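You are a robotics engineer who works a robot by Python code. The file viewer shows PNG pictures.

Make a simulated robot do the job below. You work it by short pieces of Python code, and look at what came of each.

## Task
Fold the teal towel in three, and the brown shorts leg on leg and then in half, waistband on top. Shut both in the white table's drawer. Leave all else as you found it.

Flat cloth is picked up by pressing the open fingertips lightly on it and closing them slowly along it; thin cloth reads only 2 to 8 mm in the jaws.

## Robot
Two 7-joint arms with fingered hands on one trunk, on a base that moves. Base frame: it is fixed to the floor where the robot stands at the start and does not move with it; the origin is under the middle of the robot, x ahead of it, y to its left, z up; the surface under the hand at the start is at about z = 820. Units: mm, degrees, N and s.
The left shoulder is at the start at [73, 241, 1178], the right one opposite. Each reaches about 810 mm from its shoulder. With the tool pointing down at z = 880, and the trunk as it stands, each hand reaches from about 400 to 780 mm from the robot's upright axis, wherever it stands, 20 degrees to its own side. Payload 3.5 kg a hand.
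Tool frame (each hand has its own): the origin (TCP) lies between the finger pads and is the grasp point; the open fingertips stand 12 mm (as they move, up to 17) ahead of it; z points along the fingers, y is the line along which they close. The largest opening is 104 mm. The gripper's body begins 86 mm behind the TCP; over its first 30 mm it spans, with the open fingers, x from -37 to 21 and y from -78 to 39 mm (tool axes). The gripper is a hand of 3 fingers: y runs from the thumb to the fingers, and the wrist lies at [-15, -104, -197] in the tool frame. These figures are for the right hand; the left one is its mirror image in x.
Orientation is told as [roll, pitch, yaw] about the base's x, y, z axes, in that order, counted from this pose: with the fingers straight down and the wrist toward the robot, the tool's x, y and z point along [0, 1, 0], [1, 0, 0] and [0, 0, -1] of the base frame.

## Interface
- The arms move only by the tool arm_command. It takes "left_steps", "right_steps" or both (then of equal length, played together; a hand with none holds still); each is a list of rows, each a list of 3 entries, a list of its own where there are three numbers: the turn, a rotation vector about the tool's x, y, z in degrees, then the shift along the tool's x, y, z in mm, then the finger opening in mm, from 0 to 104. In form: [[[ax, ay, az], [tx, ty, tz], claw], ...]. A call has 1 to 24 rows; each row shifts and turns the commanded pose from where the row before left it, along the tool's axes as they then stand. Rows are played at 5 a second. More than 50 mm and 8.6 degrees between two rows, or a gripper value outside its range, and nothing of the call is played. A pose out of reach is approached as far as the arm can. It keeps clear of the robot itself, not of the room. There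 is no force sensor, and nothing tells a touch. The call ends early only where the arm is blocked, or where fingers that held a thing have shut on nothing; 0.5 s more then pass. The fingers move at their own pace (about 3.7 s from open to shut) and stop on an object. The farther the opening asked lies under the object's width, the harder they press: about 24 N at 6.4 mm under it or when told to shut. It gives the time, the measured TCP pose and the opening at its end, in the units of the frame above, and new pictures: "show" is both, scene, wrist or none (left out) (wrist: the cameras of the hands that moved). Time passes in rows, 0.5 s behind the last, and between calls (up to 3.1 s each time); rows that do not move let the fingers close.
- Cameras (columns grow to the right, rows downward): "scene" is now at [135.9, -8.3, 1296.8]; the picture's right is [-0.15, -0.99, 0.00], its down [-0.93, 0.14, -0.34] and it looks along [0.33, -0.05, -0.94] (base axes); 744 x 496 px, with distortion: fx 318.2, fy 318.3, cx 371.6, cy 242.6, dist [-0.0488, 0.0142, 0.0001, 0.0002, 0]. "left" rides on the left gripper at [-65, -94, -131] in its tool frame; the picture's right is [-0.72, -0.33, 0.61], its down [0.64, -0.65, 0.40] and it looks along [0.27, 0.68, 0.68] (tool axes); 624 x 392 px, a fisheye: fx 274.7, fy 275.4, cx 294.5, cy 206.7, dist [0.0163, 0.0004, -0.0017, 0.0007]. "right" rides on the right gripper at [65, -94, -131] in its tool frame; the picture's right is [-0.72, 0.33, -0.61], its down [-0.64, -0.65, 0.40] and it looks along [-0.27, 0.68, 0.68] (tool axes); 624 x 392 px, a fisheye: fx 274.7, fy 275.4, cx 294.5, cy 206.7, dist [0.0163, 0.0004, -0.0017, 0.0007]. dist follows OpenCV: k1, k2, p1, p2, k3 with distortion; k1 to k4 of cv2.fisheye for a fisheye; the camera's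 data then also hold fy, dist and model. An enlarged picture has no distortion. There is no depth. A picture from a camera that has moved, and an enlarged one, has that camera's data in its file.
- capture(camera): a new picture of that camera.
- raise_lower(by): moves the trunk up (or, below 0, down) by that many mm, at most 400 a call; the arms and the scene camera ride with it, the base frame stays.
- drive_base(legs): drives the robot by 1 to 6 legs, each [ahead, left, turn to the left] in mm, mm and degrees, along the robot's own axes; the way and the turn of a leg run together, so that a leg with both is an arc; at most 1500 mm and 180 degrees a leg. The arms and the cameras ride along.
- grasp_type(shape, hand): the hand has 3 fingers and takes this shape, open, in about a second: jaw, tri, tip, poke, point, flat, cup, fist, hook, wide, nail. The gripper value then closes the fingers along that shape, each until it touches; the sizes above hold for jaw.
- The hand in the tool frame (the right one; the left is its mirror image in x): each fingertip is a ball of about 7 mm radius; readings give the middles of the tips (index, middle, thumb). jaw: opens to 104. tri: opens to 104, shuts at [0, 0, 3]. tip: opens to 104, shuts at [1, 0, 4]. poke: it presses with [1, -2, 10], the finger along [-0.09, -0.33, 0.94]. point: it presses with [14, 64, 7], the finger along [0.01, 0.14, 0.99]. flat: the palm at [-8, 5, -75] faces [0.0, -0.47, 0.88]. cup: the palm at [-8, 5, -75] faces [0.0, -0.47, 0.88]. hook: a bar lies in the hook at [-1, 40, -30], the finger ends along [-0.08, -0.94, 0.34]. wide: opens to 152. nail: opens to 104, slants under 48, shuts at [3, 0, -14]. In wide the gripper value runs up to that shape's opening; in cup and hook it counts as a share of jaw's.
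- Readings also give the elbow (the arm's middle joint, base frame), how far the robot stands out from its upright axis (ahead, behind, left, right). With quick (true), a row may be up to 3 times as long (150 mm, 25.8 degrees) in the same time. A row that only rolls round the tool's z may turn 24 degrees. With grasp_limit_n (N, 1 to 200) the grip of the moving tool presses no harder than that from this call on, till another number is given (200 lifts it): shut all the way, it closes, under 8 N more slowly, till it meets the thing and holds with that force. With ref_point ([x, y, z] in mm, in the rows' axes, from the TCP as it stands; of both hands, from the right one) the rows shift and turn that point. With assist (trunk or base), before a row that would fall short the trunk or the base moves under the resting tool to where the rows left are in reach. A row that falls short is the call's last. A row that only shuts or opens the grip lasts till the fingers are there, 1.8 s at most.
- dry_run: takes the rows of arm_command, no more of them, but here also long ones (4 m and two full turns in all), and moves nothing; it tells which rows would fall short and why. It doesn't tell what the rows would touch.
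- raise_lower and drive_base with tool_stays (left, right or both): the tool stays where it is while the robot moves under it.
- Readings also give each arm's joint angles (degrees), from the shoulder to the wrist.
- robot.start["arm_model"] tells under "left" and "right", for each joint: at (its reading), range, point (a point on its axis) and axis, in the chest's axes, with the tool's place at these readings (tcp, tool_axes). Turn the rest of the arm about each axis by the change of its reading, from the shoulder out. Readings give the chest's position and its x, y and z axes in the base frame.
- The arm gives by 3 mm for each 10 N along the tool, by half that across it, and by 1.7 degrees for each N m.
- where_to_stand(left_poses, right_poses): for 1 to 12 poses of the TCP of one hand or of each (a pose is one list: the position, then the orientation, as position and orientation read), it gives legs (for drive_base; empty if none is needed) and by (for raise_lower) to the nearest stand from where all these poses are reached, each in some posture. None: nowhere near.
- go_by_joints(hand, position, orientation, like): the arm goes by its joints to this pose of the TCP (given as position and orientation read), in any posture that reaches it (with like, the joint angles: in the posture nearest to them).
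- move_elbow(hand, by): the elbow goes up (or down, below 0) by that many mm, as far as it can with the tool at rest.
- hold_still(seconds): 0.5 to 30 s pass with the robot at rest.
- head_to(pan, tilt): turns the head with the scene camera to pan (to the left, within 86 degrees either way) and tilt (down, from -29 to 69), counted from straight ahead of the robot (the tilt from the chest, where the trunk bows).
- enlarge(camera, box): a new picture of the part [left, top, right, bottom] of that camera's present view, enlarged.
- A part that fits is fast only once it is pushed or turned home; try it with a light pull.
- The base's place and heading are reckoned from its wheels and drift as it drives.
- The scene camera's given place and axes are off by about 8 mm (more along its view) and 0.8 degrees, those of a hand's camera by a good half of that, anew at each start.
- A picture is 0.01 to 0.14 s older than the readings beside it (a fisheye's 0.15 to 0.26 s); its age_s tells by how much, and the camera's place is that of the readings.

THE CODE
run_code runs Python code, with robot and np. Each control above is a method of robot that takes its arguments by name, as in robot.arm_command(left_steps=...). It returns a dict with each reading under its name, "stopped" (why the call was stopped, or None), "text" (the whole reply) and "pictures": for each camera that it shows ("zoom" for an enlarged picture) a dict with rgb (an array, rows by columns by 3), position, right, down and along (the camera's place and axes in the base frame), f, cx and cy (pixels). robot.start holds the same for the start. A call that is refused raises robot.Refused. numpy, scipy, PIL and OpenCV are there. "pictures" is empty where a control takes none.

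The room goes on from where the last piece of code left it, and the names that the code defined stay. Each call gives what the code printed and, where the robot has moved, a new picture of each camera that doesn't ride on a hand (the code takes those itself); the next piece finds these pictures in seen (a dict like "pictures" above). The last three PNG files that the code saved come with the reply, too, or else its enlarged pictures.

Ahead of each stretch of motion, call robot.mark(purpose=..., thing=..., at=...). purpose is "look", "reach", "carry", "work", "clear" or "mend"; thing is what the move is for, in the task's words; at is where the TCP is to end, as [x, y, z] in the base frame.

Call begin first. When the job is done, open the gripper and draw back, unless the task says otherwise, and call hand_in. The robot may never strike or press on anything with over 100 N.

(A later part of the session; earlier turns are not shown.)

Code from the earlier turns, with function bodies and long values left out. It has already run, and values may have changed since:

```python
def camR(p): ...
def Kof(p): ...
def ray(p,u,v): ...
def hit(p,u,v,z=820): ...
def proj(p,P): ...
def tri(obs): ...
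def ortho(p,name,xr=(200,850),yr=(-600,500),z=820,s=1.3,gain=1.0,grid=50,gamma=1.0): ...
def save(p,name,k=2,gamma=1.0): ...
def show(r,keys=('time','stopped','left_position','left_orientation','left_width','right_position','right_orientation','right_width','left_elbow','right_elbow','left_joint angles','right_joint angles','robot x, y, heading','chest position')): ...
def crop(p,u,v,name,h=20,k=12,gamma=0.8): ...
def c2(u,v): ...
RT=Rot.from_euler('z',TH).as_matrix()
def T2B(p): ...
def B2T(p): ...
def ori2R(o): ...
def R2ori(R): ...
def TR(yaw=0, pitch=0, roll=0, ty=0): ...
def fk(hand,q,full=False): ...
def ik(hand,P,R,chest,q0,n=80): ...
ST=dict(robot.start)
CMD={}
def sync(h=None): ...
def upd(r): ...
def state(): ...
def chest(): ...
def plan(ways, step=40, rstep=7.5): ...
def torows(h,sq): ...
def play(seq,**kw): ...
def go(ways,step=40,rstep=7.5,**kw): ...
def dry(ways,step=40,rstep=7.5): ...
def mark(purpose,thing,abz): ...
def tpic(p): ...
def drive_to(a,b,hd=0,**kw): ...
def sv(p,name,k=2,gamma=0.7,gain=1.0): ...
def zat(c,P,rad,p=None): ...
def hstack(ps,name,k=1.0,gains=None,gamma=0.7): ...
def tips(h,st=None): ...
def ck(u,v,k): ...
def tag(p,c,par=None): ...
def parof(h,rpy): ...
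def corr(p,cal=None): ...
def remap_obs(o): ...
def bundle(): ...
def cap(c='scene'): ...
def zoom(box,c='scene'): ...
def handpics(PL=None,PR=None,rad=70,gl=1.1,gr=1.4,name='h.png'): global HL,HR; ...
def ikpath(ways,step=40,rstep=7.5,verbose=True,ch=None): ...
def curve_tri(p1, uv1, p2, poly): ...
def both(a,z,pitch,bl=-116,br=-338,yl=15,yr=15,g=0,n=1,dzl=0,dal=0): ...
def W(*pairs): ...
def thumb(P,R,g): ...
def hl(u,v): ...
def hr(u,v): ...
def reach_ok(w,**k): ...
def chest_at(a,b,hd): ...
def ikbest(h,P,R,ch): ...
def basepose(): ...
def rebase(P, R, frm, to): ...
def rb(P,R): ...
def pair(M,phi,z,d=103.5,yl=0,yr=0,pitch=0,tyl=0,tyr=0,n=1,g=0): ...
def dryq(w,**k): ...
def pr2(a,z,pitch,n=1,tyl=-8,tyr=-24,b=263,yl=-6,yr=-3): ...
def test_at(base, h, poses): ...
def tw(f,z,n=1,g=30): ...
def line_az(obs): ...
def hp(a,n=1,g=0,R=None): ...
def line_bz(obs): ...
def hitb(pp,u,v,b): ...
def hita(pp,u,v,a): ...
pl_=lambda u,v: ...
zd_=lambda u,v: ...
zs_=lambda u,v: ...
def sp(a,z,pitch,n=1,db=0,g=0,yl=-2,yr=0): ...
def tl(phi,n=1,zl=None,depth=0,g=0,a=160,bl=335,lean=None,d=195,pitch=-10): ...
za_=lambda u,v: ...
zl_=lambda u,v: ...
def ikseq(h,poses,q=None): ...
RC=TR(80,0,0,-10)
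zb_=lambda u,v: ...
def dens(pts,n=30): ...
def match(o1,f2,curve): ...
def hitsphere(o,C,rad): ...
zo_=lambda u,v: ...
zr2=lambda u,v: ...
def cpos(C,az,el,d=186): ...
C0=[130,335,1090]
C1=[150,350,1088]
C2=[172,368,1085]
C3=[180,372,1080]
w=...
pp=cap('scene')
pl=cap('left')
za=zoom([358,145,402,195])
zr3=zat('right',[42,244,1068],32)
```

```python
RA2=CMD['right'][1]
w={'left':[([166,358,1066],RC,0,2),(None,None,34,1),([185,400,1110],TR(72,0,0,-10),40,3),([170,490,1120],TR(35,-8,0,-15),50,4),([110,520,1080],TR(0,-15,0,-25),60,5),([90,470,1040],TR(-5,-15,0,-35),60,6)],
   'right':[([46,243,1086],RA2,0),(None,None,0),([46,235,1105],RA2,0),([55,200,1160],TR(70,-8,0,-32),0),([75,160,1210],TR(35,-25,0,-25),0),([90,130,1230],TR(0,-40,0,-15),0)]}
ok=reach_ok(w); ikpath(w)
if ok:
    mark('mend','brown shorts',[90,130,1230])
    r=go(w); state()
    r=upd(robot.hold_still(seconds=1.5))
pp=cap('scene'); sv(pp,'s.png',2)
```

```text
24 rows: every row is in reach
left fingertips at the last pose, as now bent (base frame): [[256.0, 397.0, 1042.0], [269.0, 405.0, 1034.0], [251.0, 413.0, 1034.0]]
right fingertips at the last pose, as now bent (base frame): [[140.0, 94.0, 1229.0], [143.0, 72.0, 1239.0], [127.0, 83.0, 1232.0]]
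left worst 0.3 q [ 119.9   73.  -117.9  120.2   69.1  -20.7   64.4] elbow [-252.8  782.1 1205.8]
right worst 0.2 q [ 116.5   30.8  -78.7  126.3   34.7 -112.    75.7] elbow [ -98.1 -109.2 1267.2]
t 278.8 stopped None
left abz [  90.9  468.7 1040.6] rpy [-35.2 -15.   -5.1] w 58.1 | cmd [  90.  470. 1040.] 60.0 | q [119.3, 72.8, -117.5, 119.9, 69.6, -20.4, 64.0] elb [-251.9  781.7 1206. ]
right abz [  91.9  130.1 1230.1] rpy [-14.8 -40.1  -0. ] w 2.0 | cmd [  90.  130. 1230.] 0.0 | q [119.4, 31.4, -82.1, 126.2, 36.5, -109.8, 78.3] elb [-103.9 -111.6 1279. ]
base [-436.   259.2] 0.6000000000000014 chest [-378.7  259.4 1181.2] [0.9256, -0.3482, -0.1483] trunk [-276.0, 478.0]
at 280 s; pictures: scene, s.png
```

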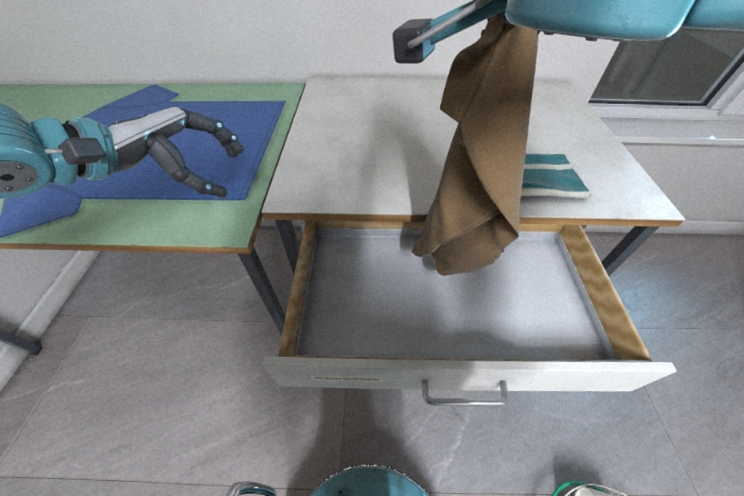

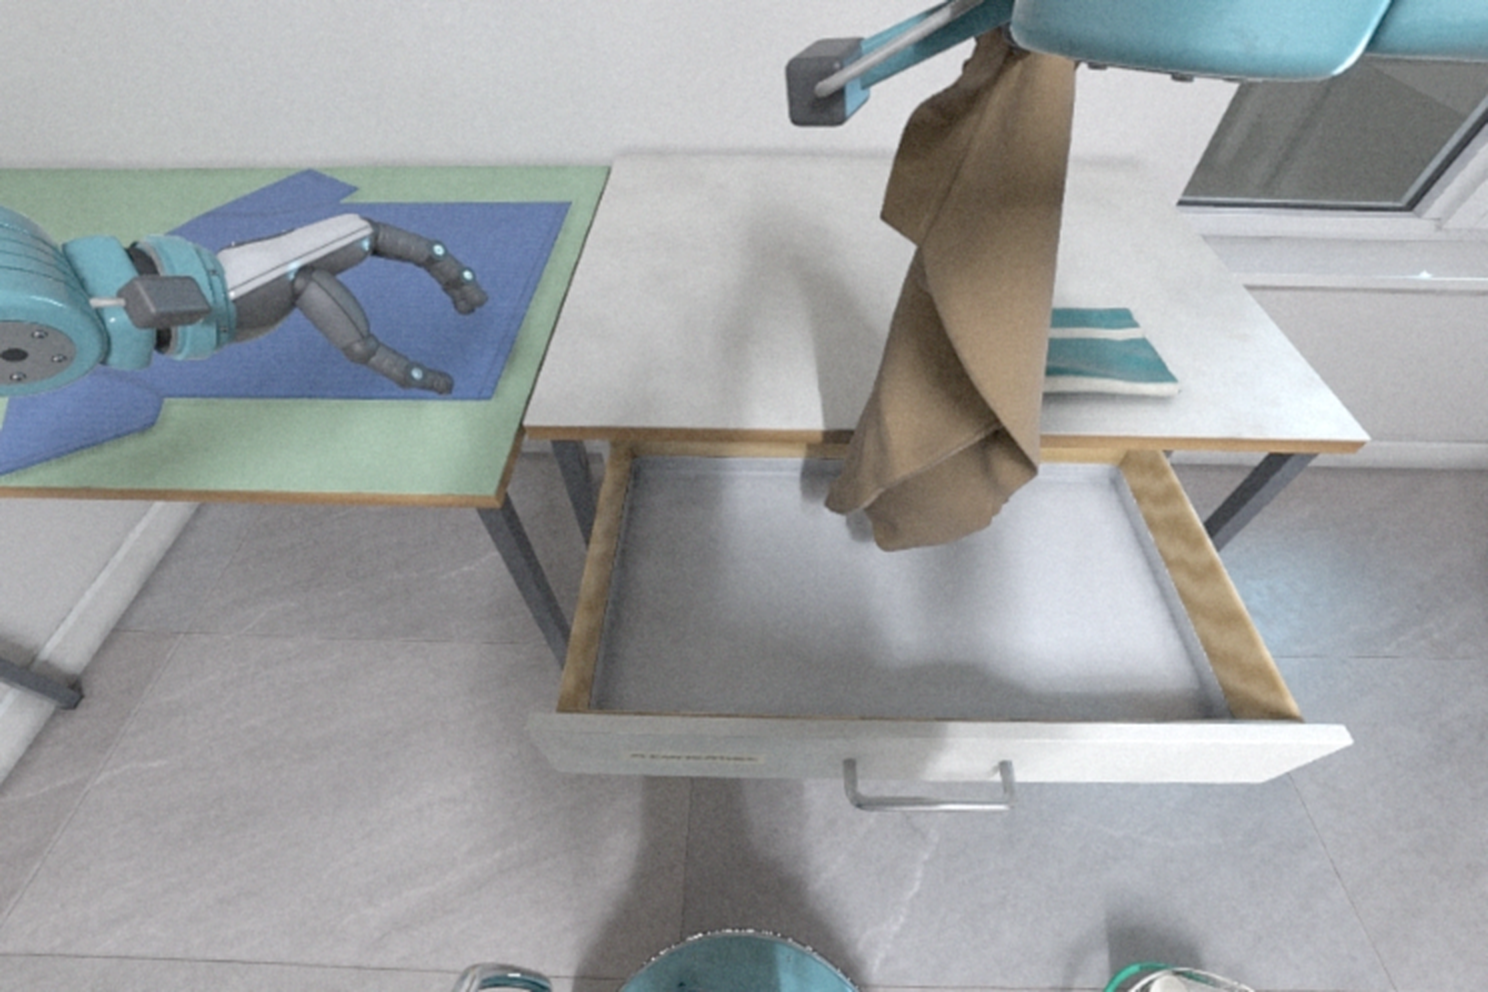

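```python
za=zoom([410,5,570,160]); sv(za,'z.png',2.0,gamma=0.55,gain=1.5)
zl=zat('left',[100,150,1080],150); sv(zl,'l.png',1.8,gamma=0.7,gain=1.2)
zr3=zat('right',[100,150,1130],130); sv(zr3,'r.png',1.8,gamma=0.6,gain=1.5)
print(ST['right_fingertips'])
```

```text
[[7.5, 1.4, 2.1], [-10.7, 16.2, 6.7], [-8.8, -0.9, -1.0]]
at 285 s; pictures: z.png, l.png, r.png
```

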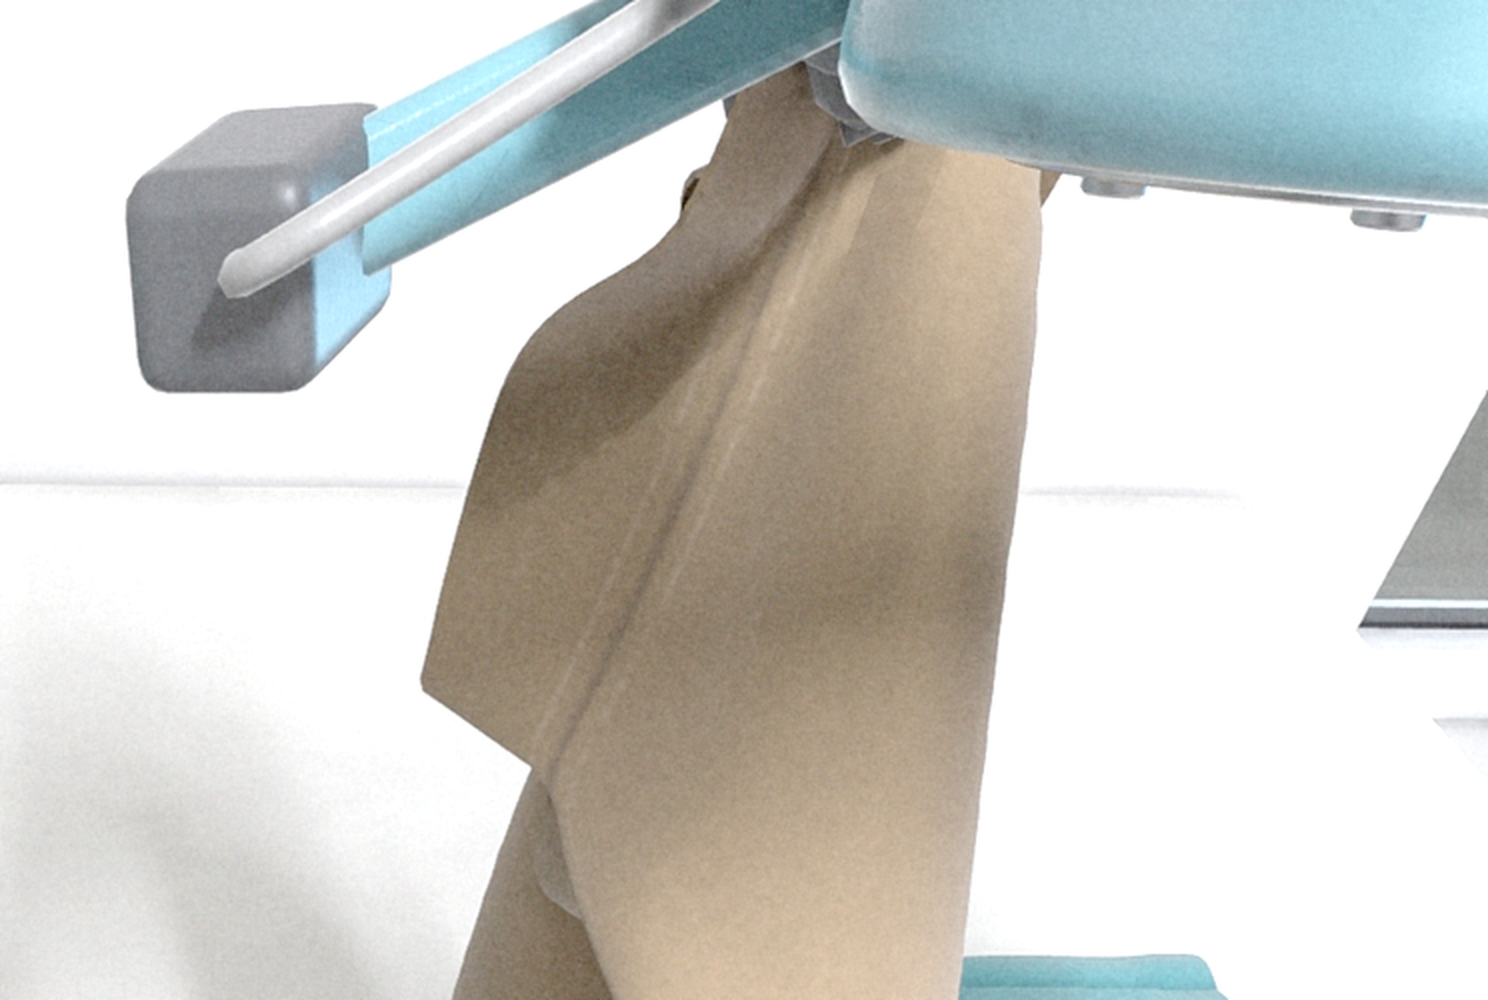

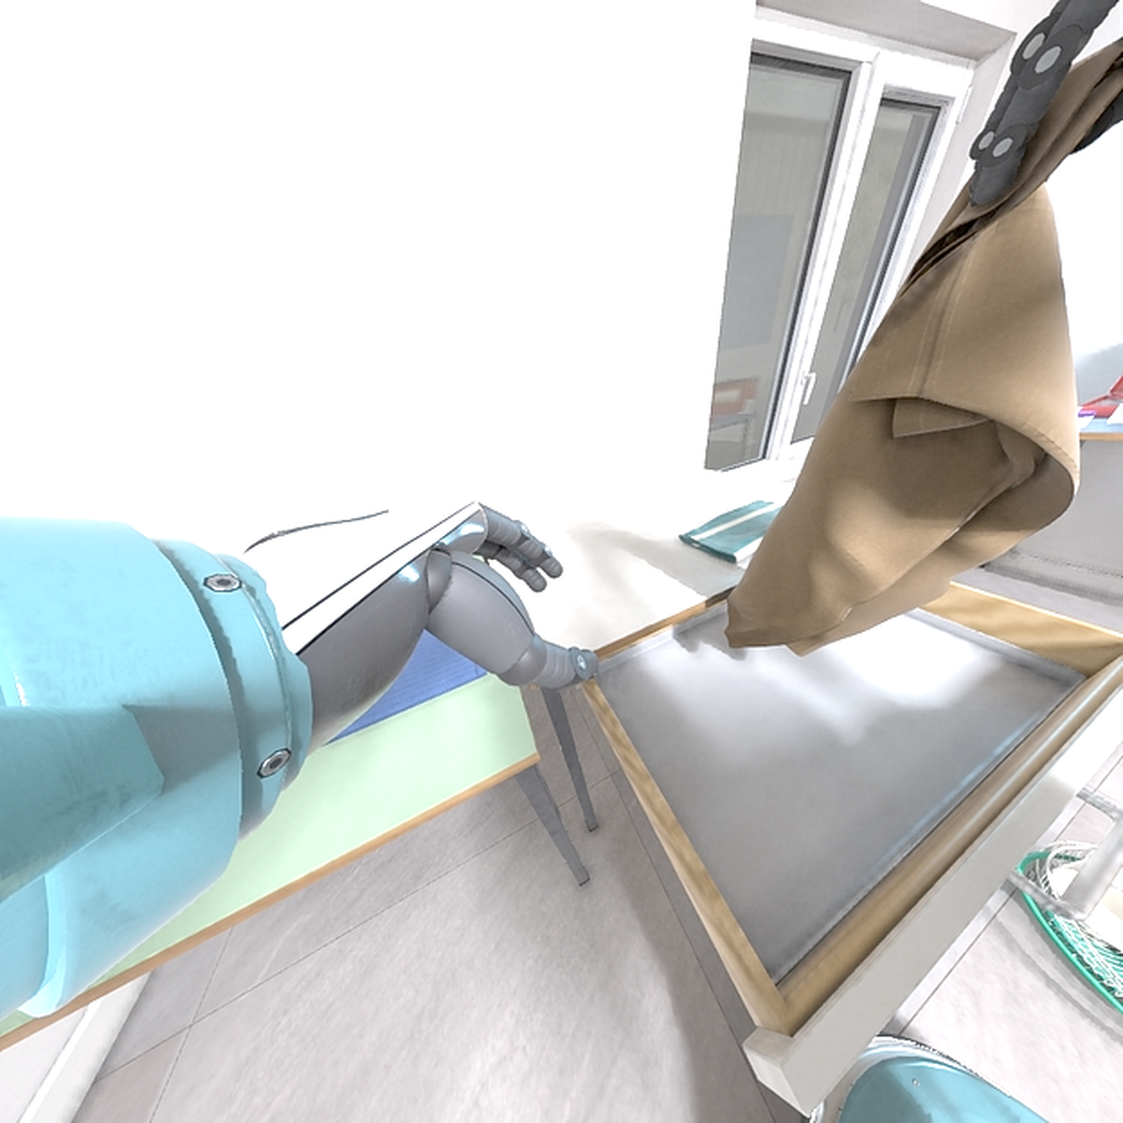

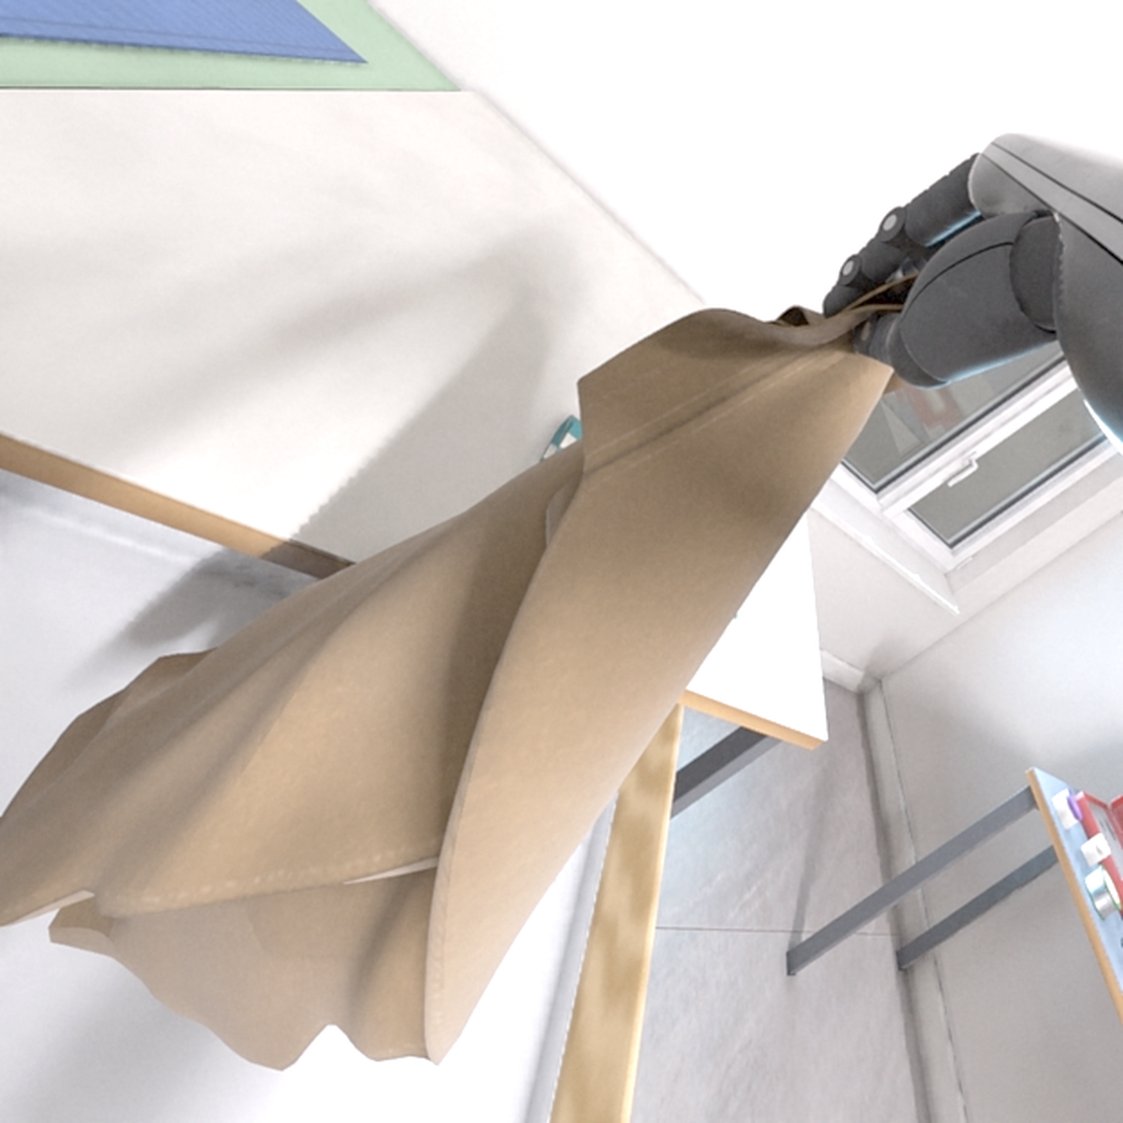

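```python
za_=lambda u,v:(za,*ck(u,v,2)); zl_=lambda u,v:(zl,*ck(u,v,1.8)); zr2=lambda u,v:(zr3,*ck(u,v,1.8))
B1,res=tri([za_(422,688),zl_(851,402),zr2(580,382)]); print('B1',B1,res)
print('B1 seam end',tri([za_(548,785),zl_(920,398),zr2(583,475)]))
print('B2?',tri([za_(545,885),zl_(895,437),zr2(547,530)]))
zl2=zat('left',B1+[0,-20,10],60); sv(zl2,'l.png',1.8,gamma=0.55,gain=1.5)
zr4=zat('right',B1+[0,-20,0],50); sv(zr4,'r.png',1.8,gamma=0.5,gain=1.8)
```

```text
B1 [ 117.4  171.  1116.3] [1.2 1.7 0.9]
B1 seam end (array([  84.4,  150.3, 1113.4]), array([1. , 1.4, 0.4]))
B2? (array([  90. ,  141.5, 1083.9]), array([4.4, 1.8, 4.4]))
at 285 s; pictures: l.png, r.png
```

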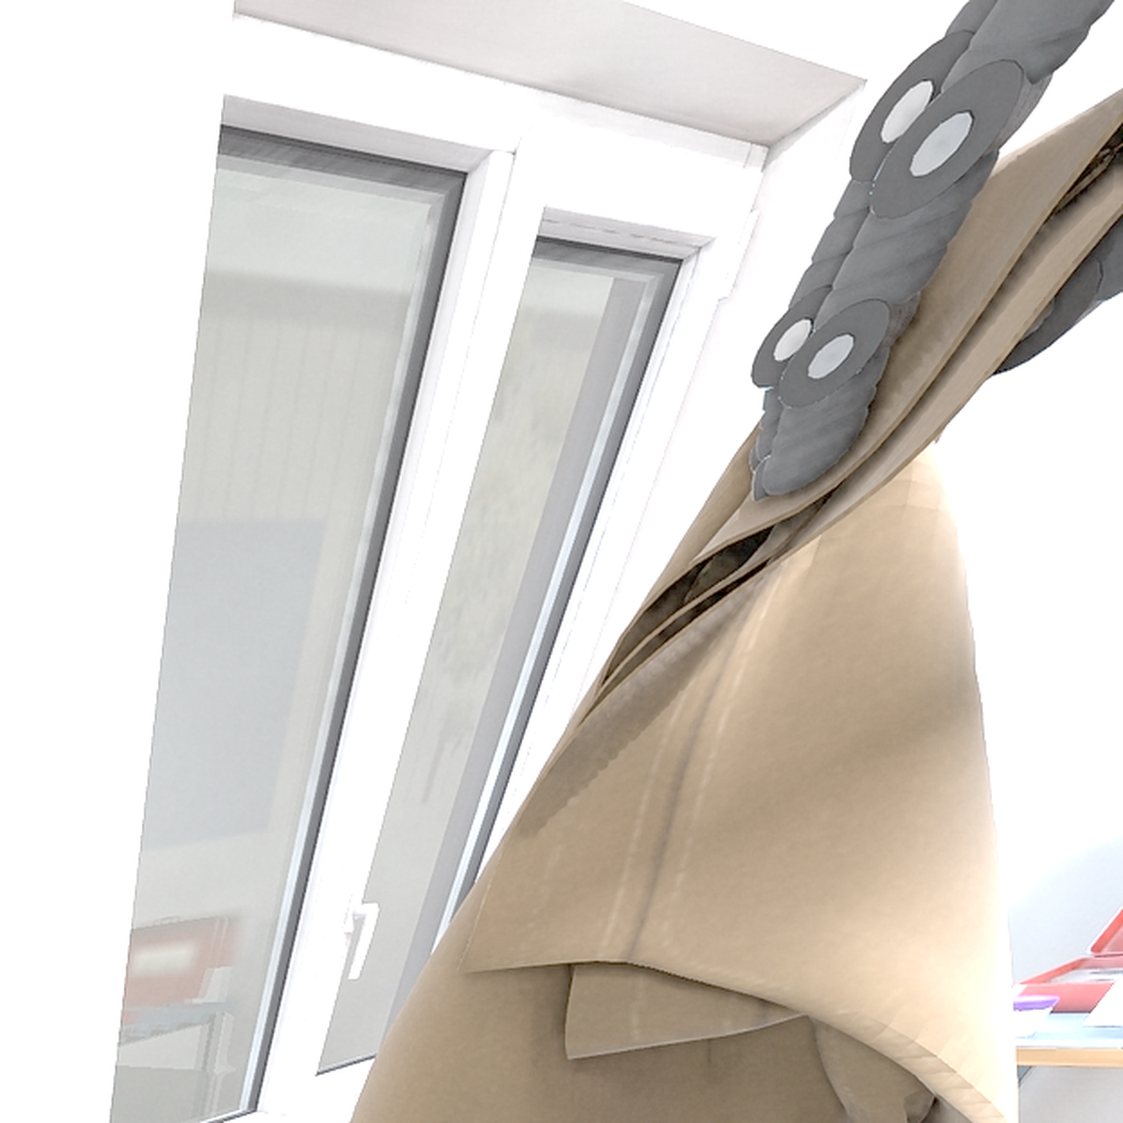

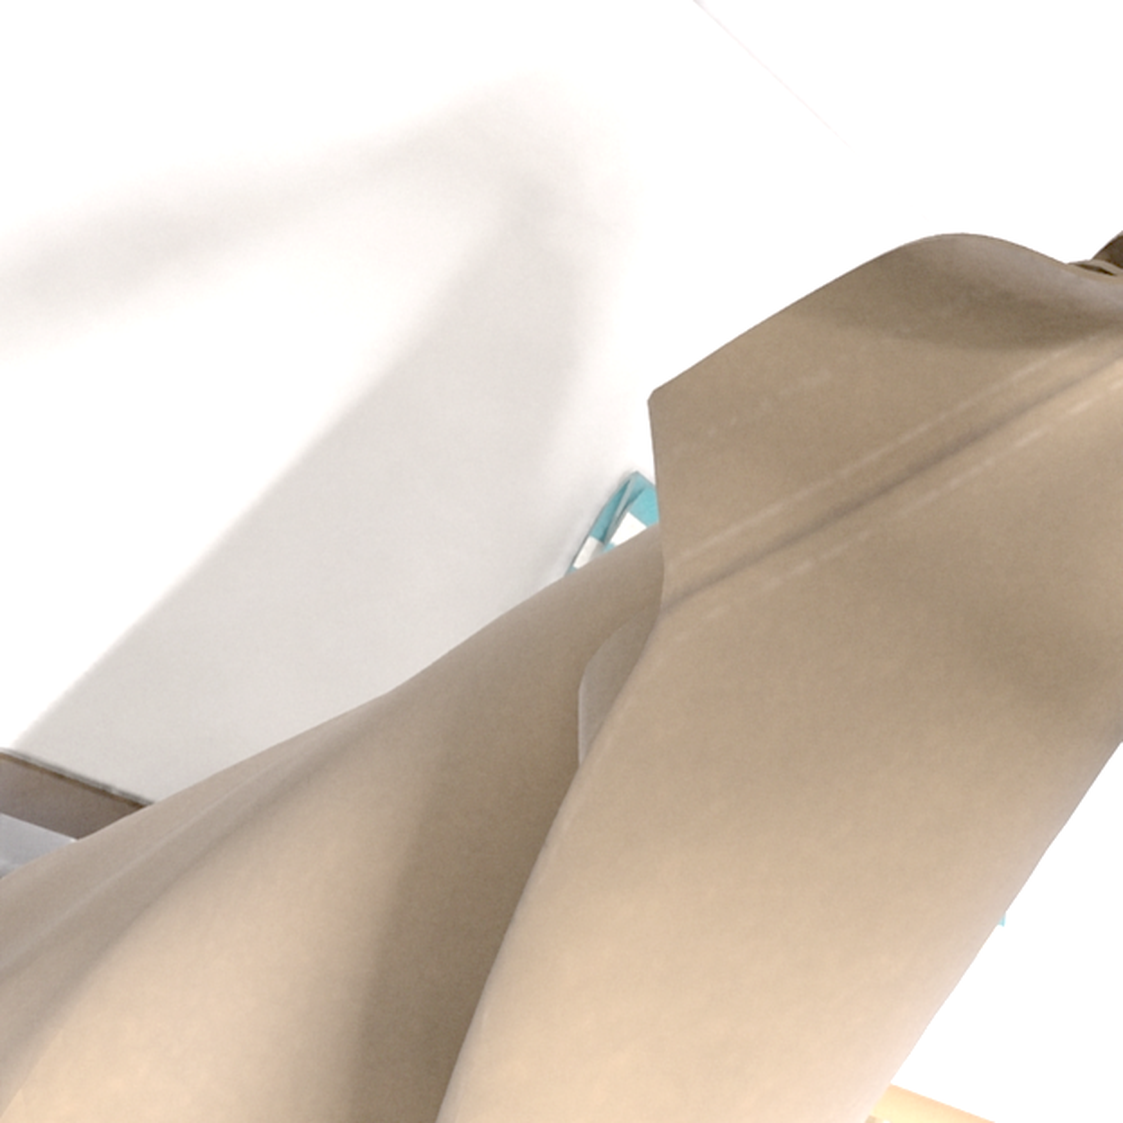

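```python
RB0=TR(-5,-10,0,-50)
for R in [TR(45,-20,0,15),TR(45,-25,0,25),TR(40,-15,0,25)]:
    w={'right':[([75,135,1232],R,0,10)],'left':[([70,350,1110],RB0,44,10)]}
    print(dryq(w)); ikpath(w)
```

```text
every row is in reach
right worst 0.0 q [104.4  50.8 -59.8 100.6 105.7 -64.6  12.6] elbow [-148.8 -197.4 1214.4]
left worst 0.3 q [ 116.9   60.7 -106.   123.9   62.7  -23.4   93.8] elbow [-196.9  750.8 1224.9]
every row is in reach
right worst 0.1 q [ 98.2  52.7 -57.1  98.3 115.7 -58.9   5.8] elbow [-154.2 -204.9 1193. ]
left worst 0.2 q [ 116.8   60.7 -105.9  123.9   62.7  -23.4   93.8] elbow [-196.9  750.8 1224.8]
every row is in reach
right worst 0.0 q [102.2  48.4 -57.1  95.6 108.8 -69.2  17.6] elbow [-139.4 -188.9 1208.1]
left worst 0.3 q [ 116.9   60.7 -106.   123.9   62.7  -23.4   93.8] elbow [-196.9  750.8 1224.9]
at 285 s; pictures: scene
```

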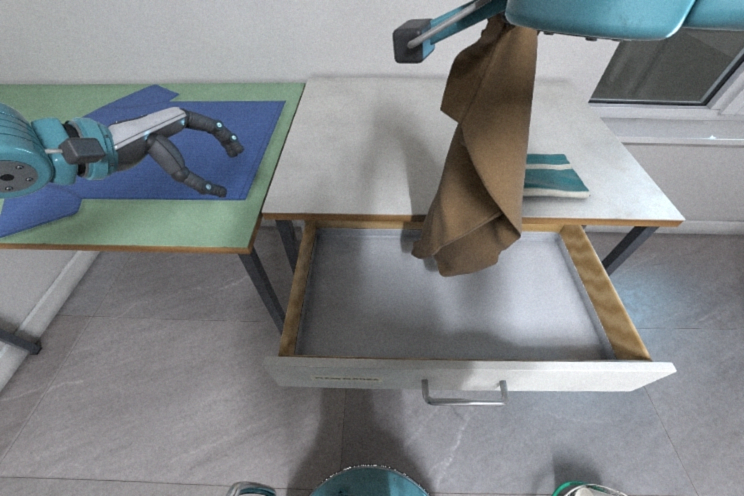

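```python
RA3=TR(42,-24,0,12)
w={'right':[([78,140,1232],RA3,0,12)],'left':[([70,350,1110],RB0,44,12)]}
mark('mend','brown shorts',[70,350,1110])
r=go(w); r=upd(robot.hold_still(seconds=1.5)); state(); print(ST['right_fingertips'])
```

```text
t 289.9 stopped None
left abz [  71.2  349.1 1110.8] rpy [-50.   -9.7  -4.9] w 43.9 | cmd [  70.  350. 1110.] 44.0 | q [116.4, 60.4, -105.2, 123.5, 63.4, -23.9, 93.4] elb [-195.7  749.7 1225. ]
right abz [  79.8  140.4 1232.2] rpy [ 12.2 -24.1  41.7] w 2.0 | cmd [  78.  140. 1232.] 0.0 | q [103.7, 52.4, -59.9, 106.5, 97.5, -59.7, 19.2] elb [-154.6 -202.9 1211. ]
base [-436.   259.2] 0.6000000000000014 chest [-379.   259.5 1181.6] [0.9256, -0.3483, -0.1479] trunk [-276.0, 478.0]
[[7.5, 1.4, 2.1], [-10.7, 16.2, 6.7], [-8.8, -0.9, -1.0]]
at 290 s; pictures: scene
```

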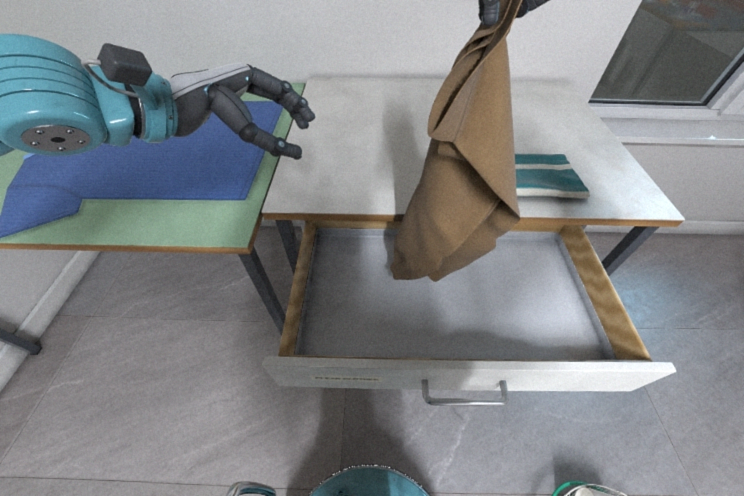

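```python
za=zoom([390,5,560,170]); sv(za,'z.png',2.0,gamma=0.55,gain=1.5)
zl2=zat('left',[80,170,1150],90); sv(zl2,'l.png',1.8,gamma=0.6,gain=1.4)
zr4=zat('right',[80,170,1150],90); sv(zr4,'r.png',1.8,gamma=0.55,gain=1.6)
```

```text
at 290 s; pictures: z.png, l.png, r.png
```

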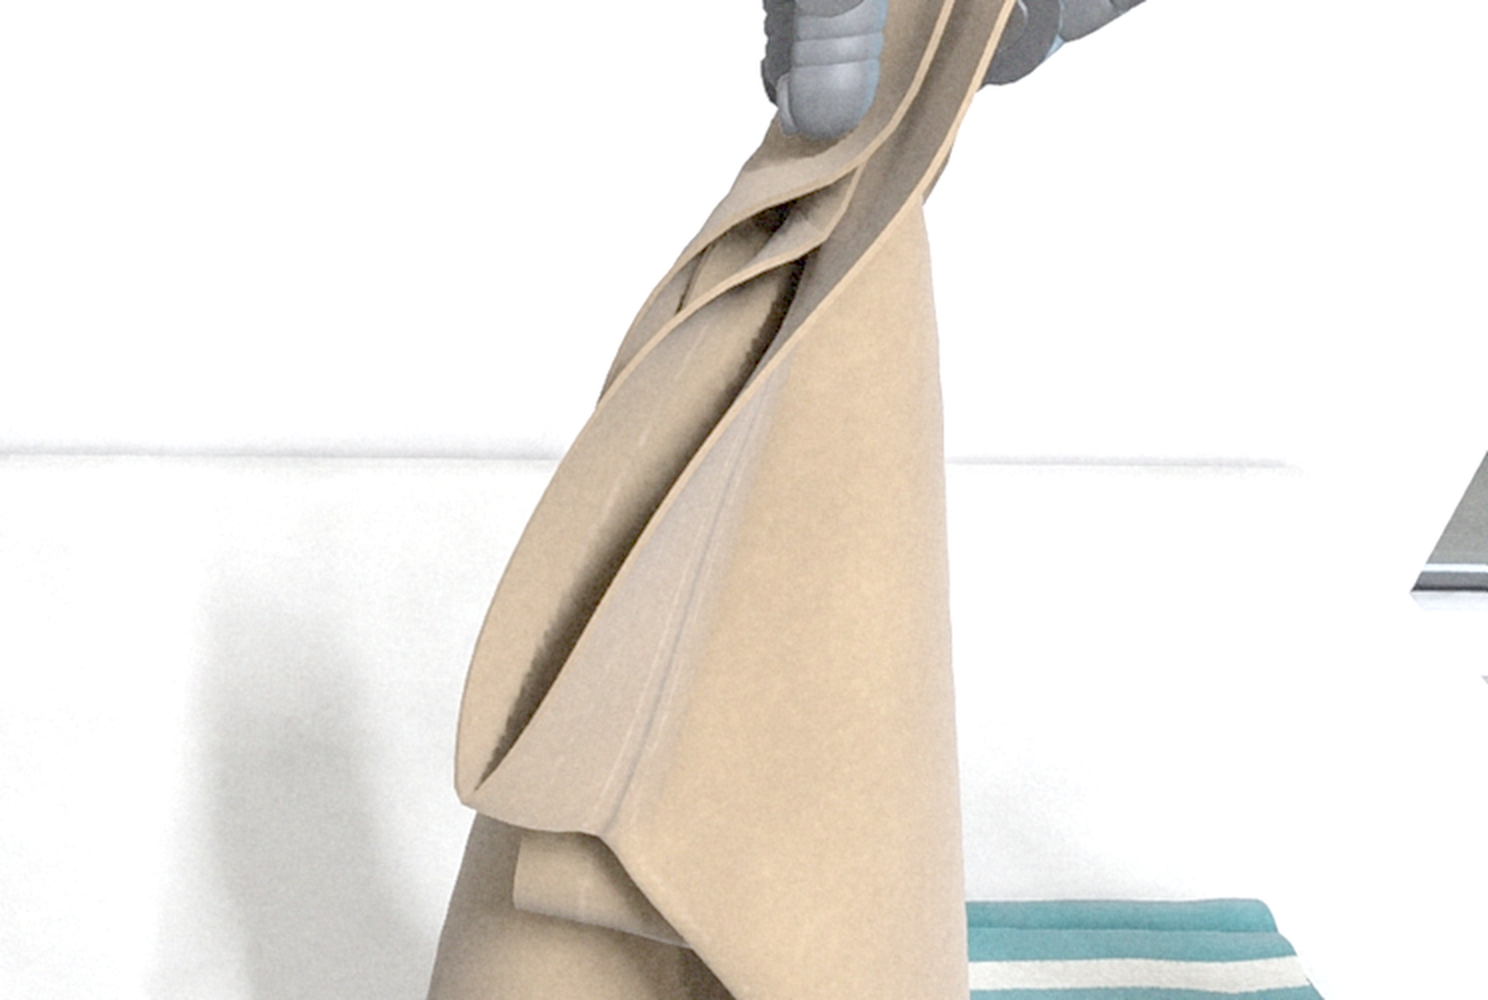

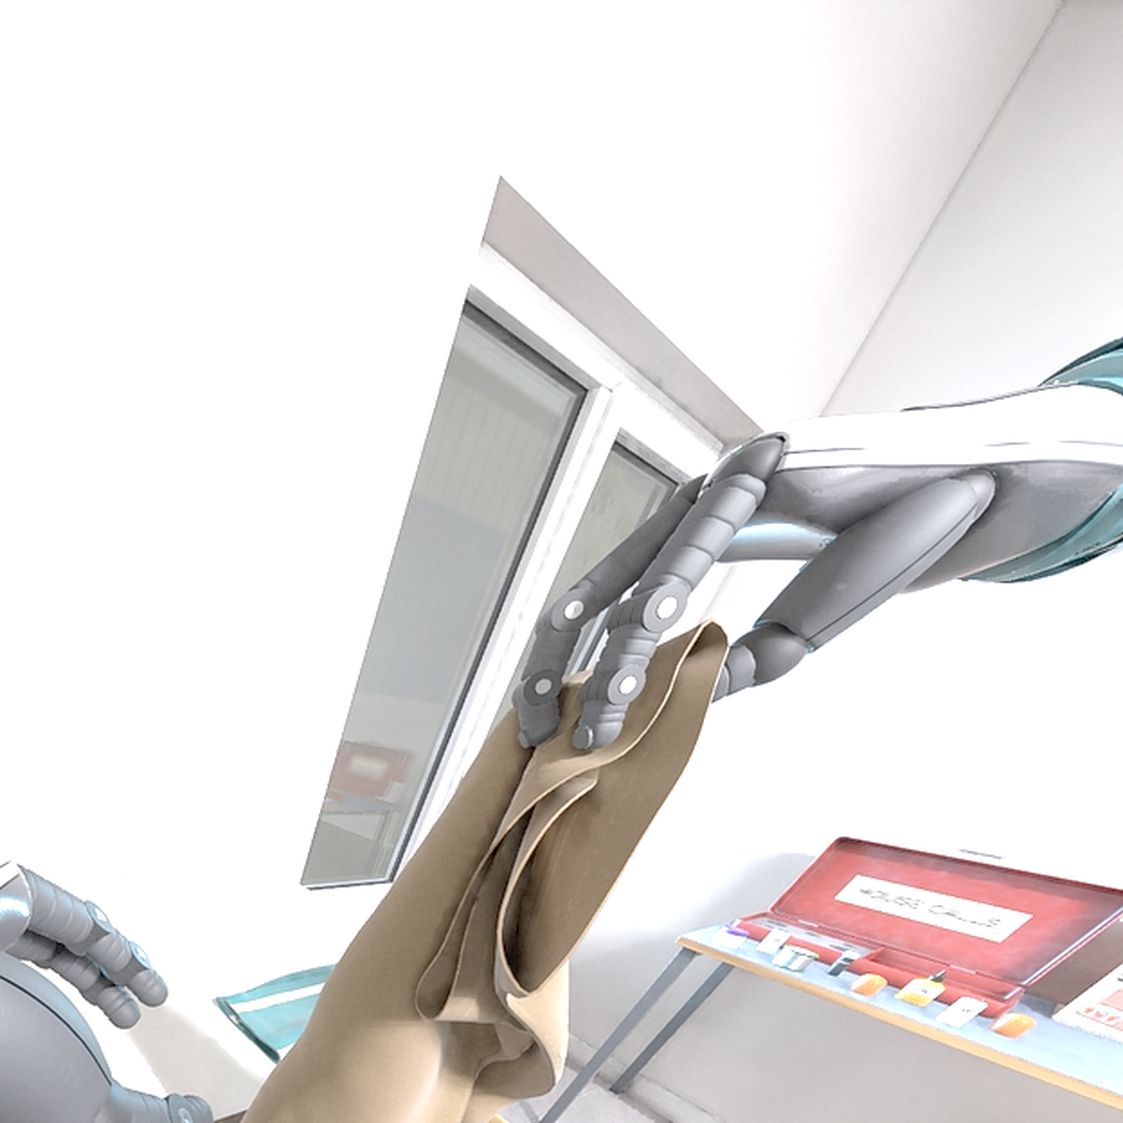

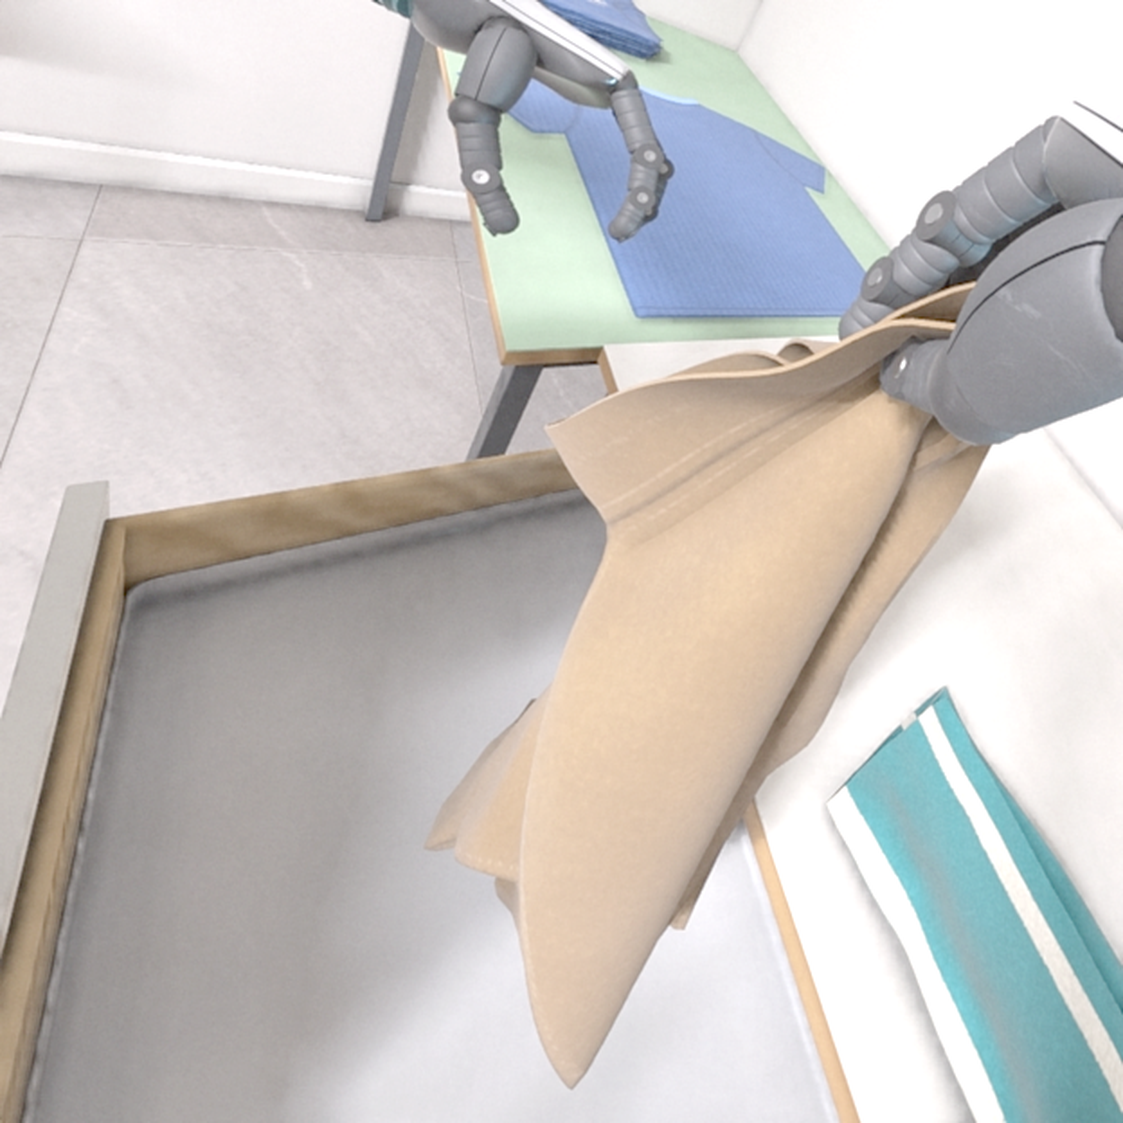

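```python
za_=lambda u,v:(za,*ck(u,v,2)); zl_=lambda u,v:(zl2,*ck(u,v,1.8)); zr2=lambda u,v:(zr4,*ck(u,v,1.8))
print(zl2['position'])
print('B1',tri([za_(467,800),zl_(507,997),zr2(548,428)]))
print('B1 seam end',tri([za_(603,836),zl_(556,1040),zr2(610,528)]))
print('B2',tri([za_(516,906),zl_(436,1020)]))
front=[(725,640),(700,740),(660,810),(610,890),(570,950),(530,990)]
for uv in [(880,255),(750,395),(640,545),(560,675)]: print('front edge',uv,match(za_(*uv),zl_,front))
mid=[(597,780),(555,815),(520,865),(502,920),(496,970)]
for uv in [(740,280),(600,405),(510,560),(465,690)]: print('2nd edge',uv,match(za_(*uv),zl_,mid))
back=[(620,745),(560,785),(520,822),(480,875),(445,940),(420,985)]
for uv in [(790,195),(690,262),(625,350)]: print('back edge',uv,match(za_(*uv),zl_,back))
zl3=zat('left',[45,190,1120],45); sv(zl3,'l.png',1.8,gamma=0.6,gain=1.3)
```

```text
[ -39.2  414.9 1225.6]
B1 (array([  32.7,  199.1, 1129.6]), array([3. , 3. , 3.3]))
B1 seam end (array([  34.8,  166. , 1115.1]), array([ 7.2, 16.4, 10.8]))
B2 (array([  67. ,  175.8, 1085.1]), array([0.1, 0.1]))
front edge (880, 255) (array([  44.3,  144.6, 1219.4]), np.float64(0.2))
front edge (750, 395) (array([  38.1,  161.2, 1201.4]), np.float64(0.2))
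front edge (640, 545) (array([  33.4,  174.8, 1179.2]), np.float64(0.1))
front edge (560, 675) (array([  30.3,  184.8, 1158. ]), np.float64(0.0))
2nd edge (740, 280) (array([  65.4,  159.1, 1208.6]), np.float64(0.1))
2nd edge (600, 405) (array([  64. ,  178.8, 1189.2]), np.float64(0.1))
2nd edge (510, 560) (array([  57.6,  191.3, 1165.2]), np.float64(0.0))
2nd edge (465, 690) (array([  48.7,  197.6, 1144.9]), np.float64(0.1))
back edge (790, 195) (array([  70. ,  152.8, 1219.4]), np.float64(0.0))
back edge (690, 262) (array([  72.3,  166.3, 1208.9]), np.float64(0.0))
back edge (625, 350) (array([  75.8,  173.5, 1193.8]), np.float64(0.0))
at 290 s; pictures: l.png
```

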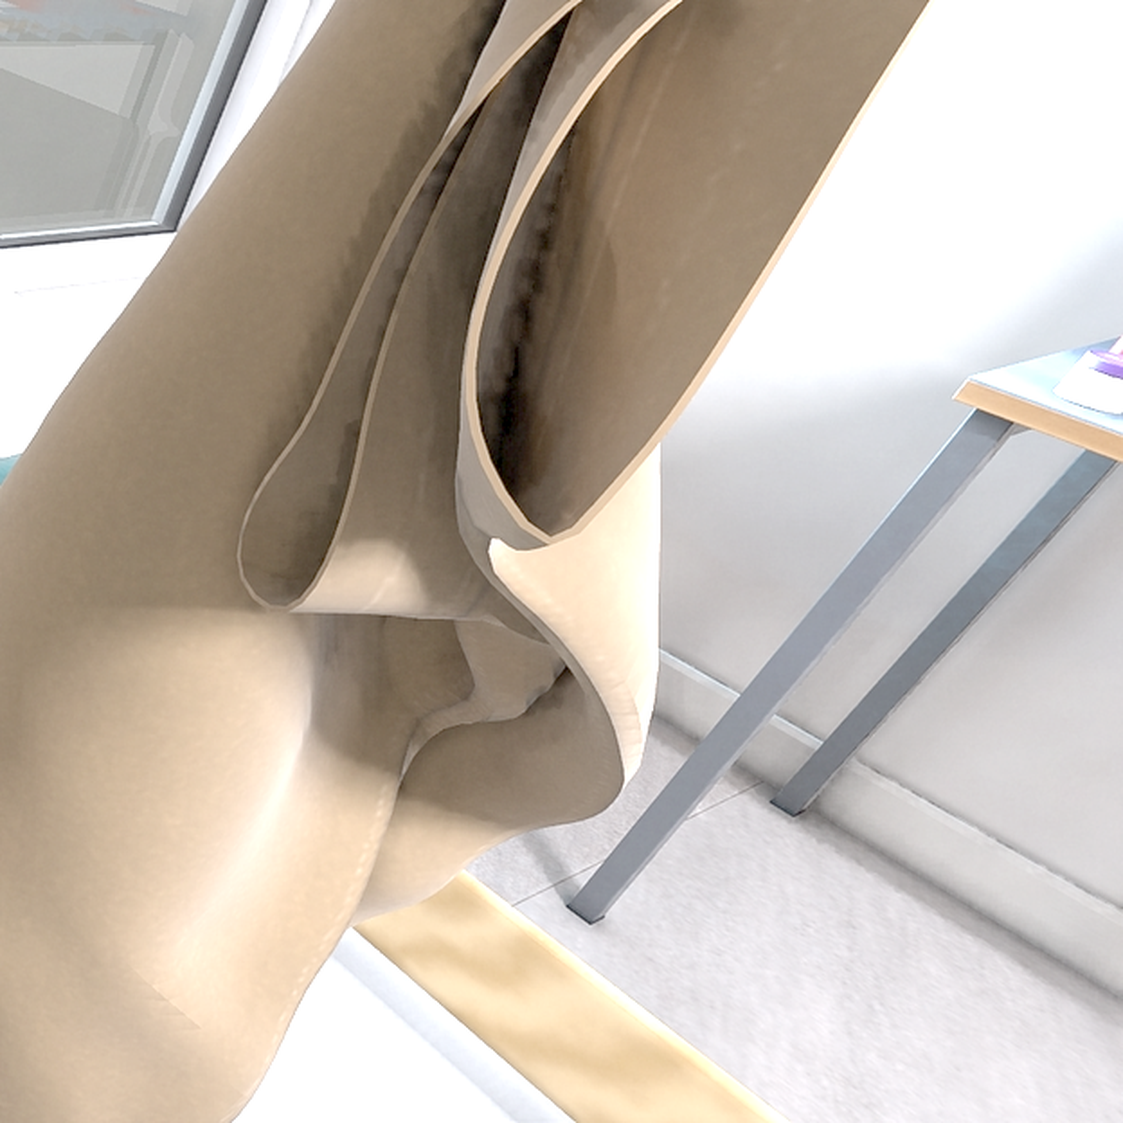

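```python
zl3_=lambda u,v:(zl3,*ck(u,v,1.8))
for uv in [(440,150),(370,290),(300,430),(240,545),(285,608)]: print(uv,hitb(*zl3_(*uv),177))
def Rax(y,z):
    y=np.array(y,float); y/=np.linalg.norm(y); z=np.array(z,float); z-=y*(z@y); z/=np.linalg.norm(z)
    return RT@np.column_stack([np.cross(y,z),y,z])
RB=Rax([50,-12,-12],[-0.2,-0.95,-0.12]); yB,zB=(RT.T@RB)[:,1],(RT.T@RB)[:,2]; print(yB,zB)
PB=np.array([57,163,1135.])
w={'left':[(PB-50*zB,RB,66,8)]}
print(dryq({'left':w['left']+[(PB,RB,66)]}))
if reach_ok(w):
    mark('mend','brown shorts',PB)
    r=go(w); state(); print(tips('left'))
za=zoom([370,40,510,190]); sv(za,'z.png',2.0,gamma=0.55,gain=1.4)
zl3=zat('left',[60,175,1135],55); sv(zl3,'l.png',1.8,gamma=0.6,gain=1.3)
```

```text
(440, 150) [  81.1  177.  1176. ]
(370, 290) [  81.2  177.  1149.6]
(300, 430) [  81.3  177.  1119.6]
(240, 545) [  81.9  177.  1091.3]
(285, 608) [  68.2  177.  1085. ]
[ 0.9 -0.2 -0.2] [-0.3 -1.  -0.1]
every row is in reach
8 rows: every row is in reach
left fingertips at the last pose, as now bent (base frame): [[163.0, 151.0, 1140.0], [161.0, 154.0, 1124.0], [116.0, 185.0, 1148.0]]
t 292.2 stopped None
left abz [  70.8  210.4 1141.4] rpy [-83.4  13.1 -13.6] w 65.6 | cmd [  69.8  211.  1140.5] 66.0 | q [103.9, 39.4, -97.9, 107.9, 95.4, -7.5, 93.8] elb [-112.1  671.4 1198. ]
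right abz [  79.6  140.8 1232.5] rpy [ 12.2 -24.1  41.7] w 2.0 | cmd [  78.  140. 1232.] 0.0 | q [103.7, 52.4, -59.9, 106.5, 97.5, -59.8, 19.3] elb [-154.6 -202.9 1211. ]
base [-436.   259.2] 0.6000000000000014 chest [-379.   259.7 1181.3] [0.9256, -0.3483, -0.1481] trunk [-276.0, 478.0]
[[ 108.1  195.9 1137.1]
 [ 105.8  199.1 1120.6]
 [  31.3  217.7 1150.2]]
at 293 s; pictures: scene, z.png, l.png
```

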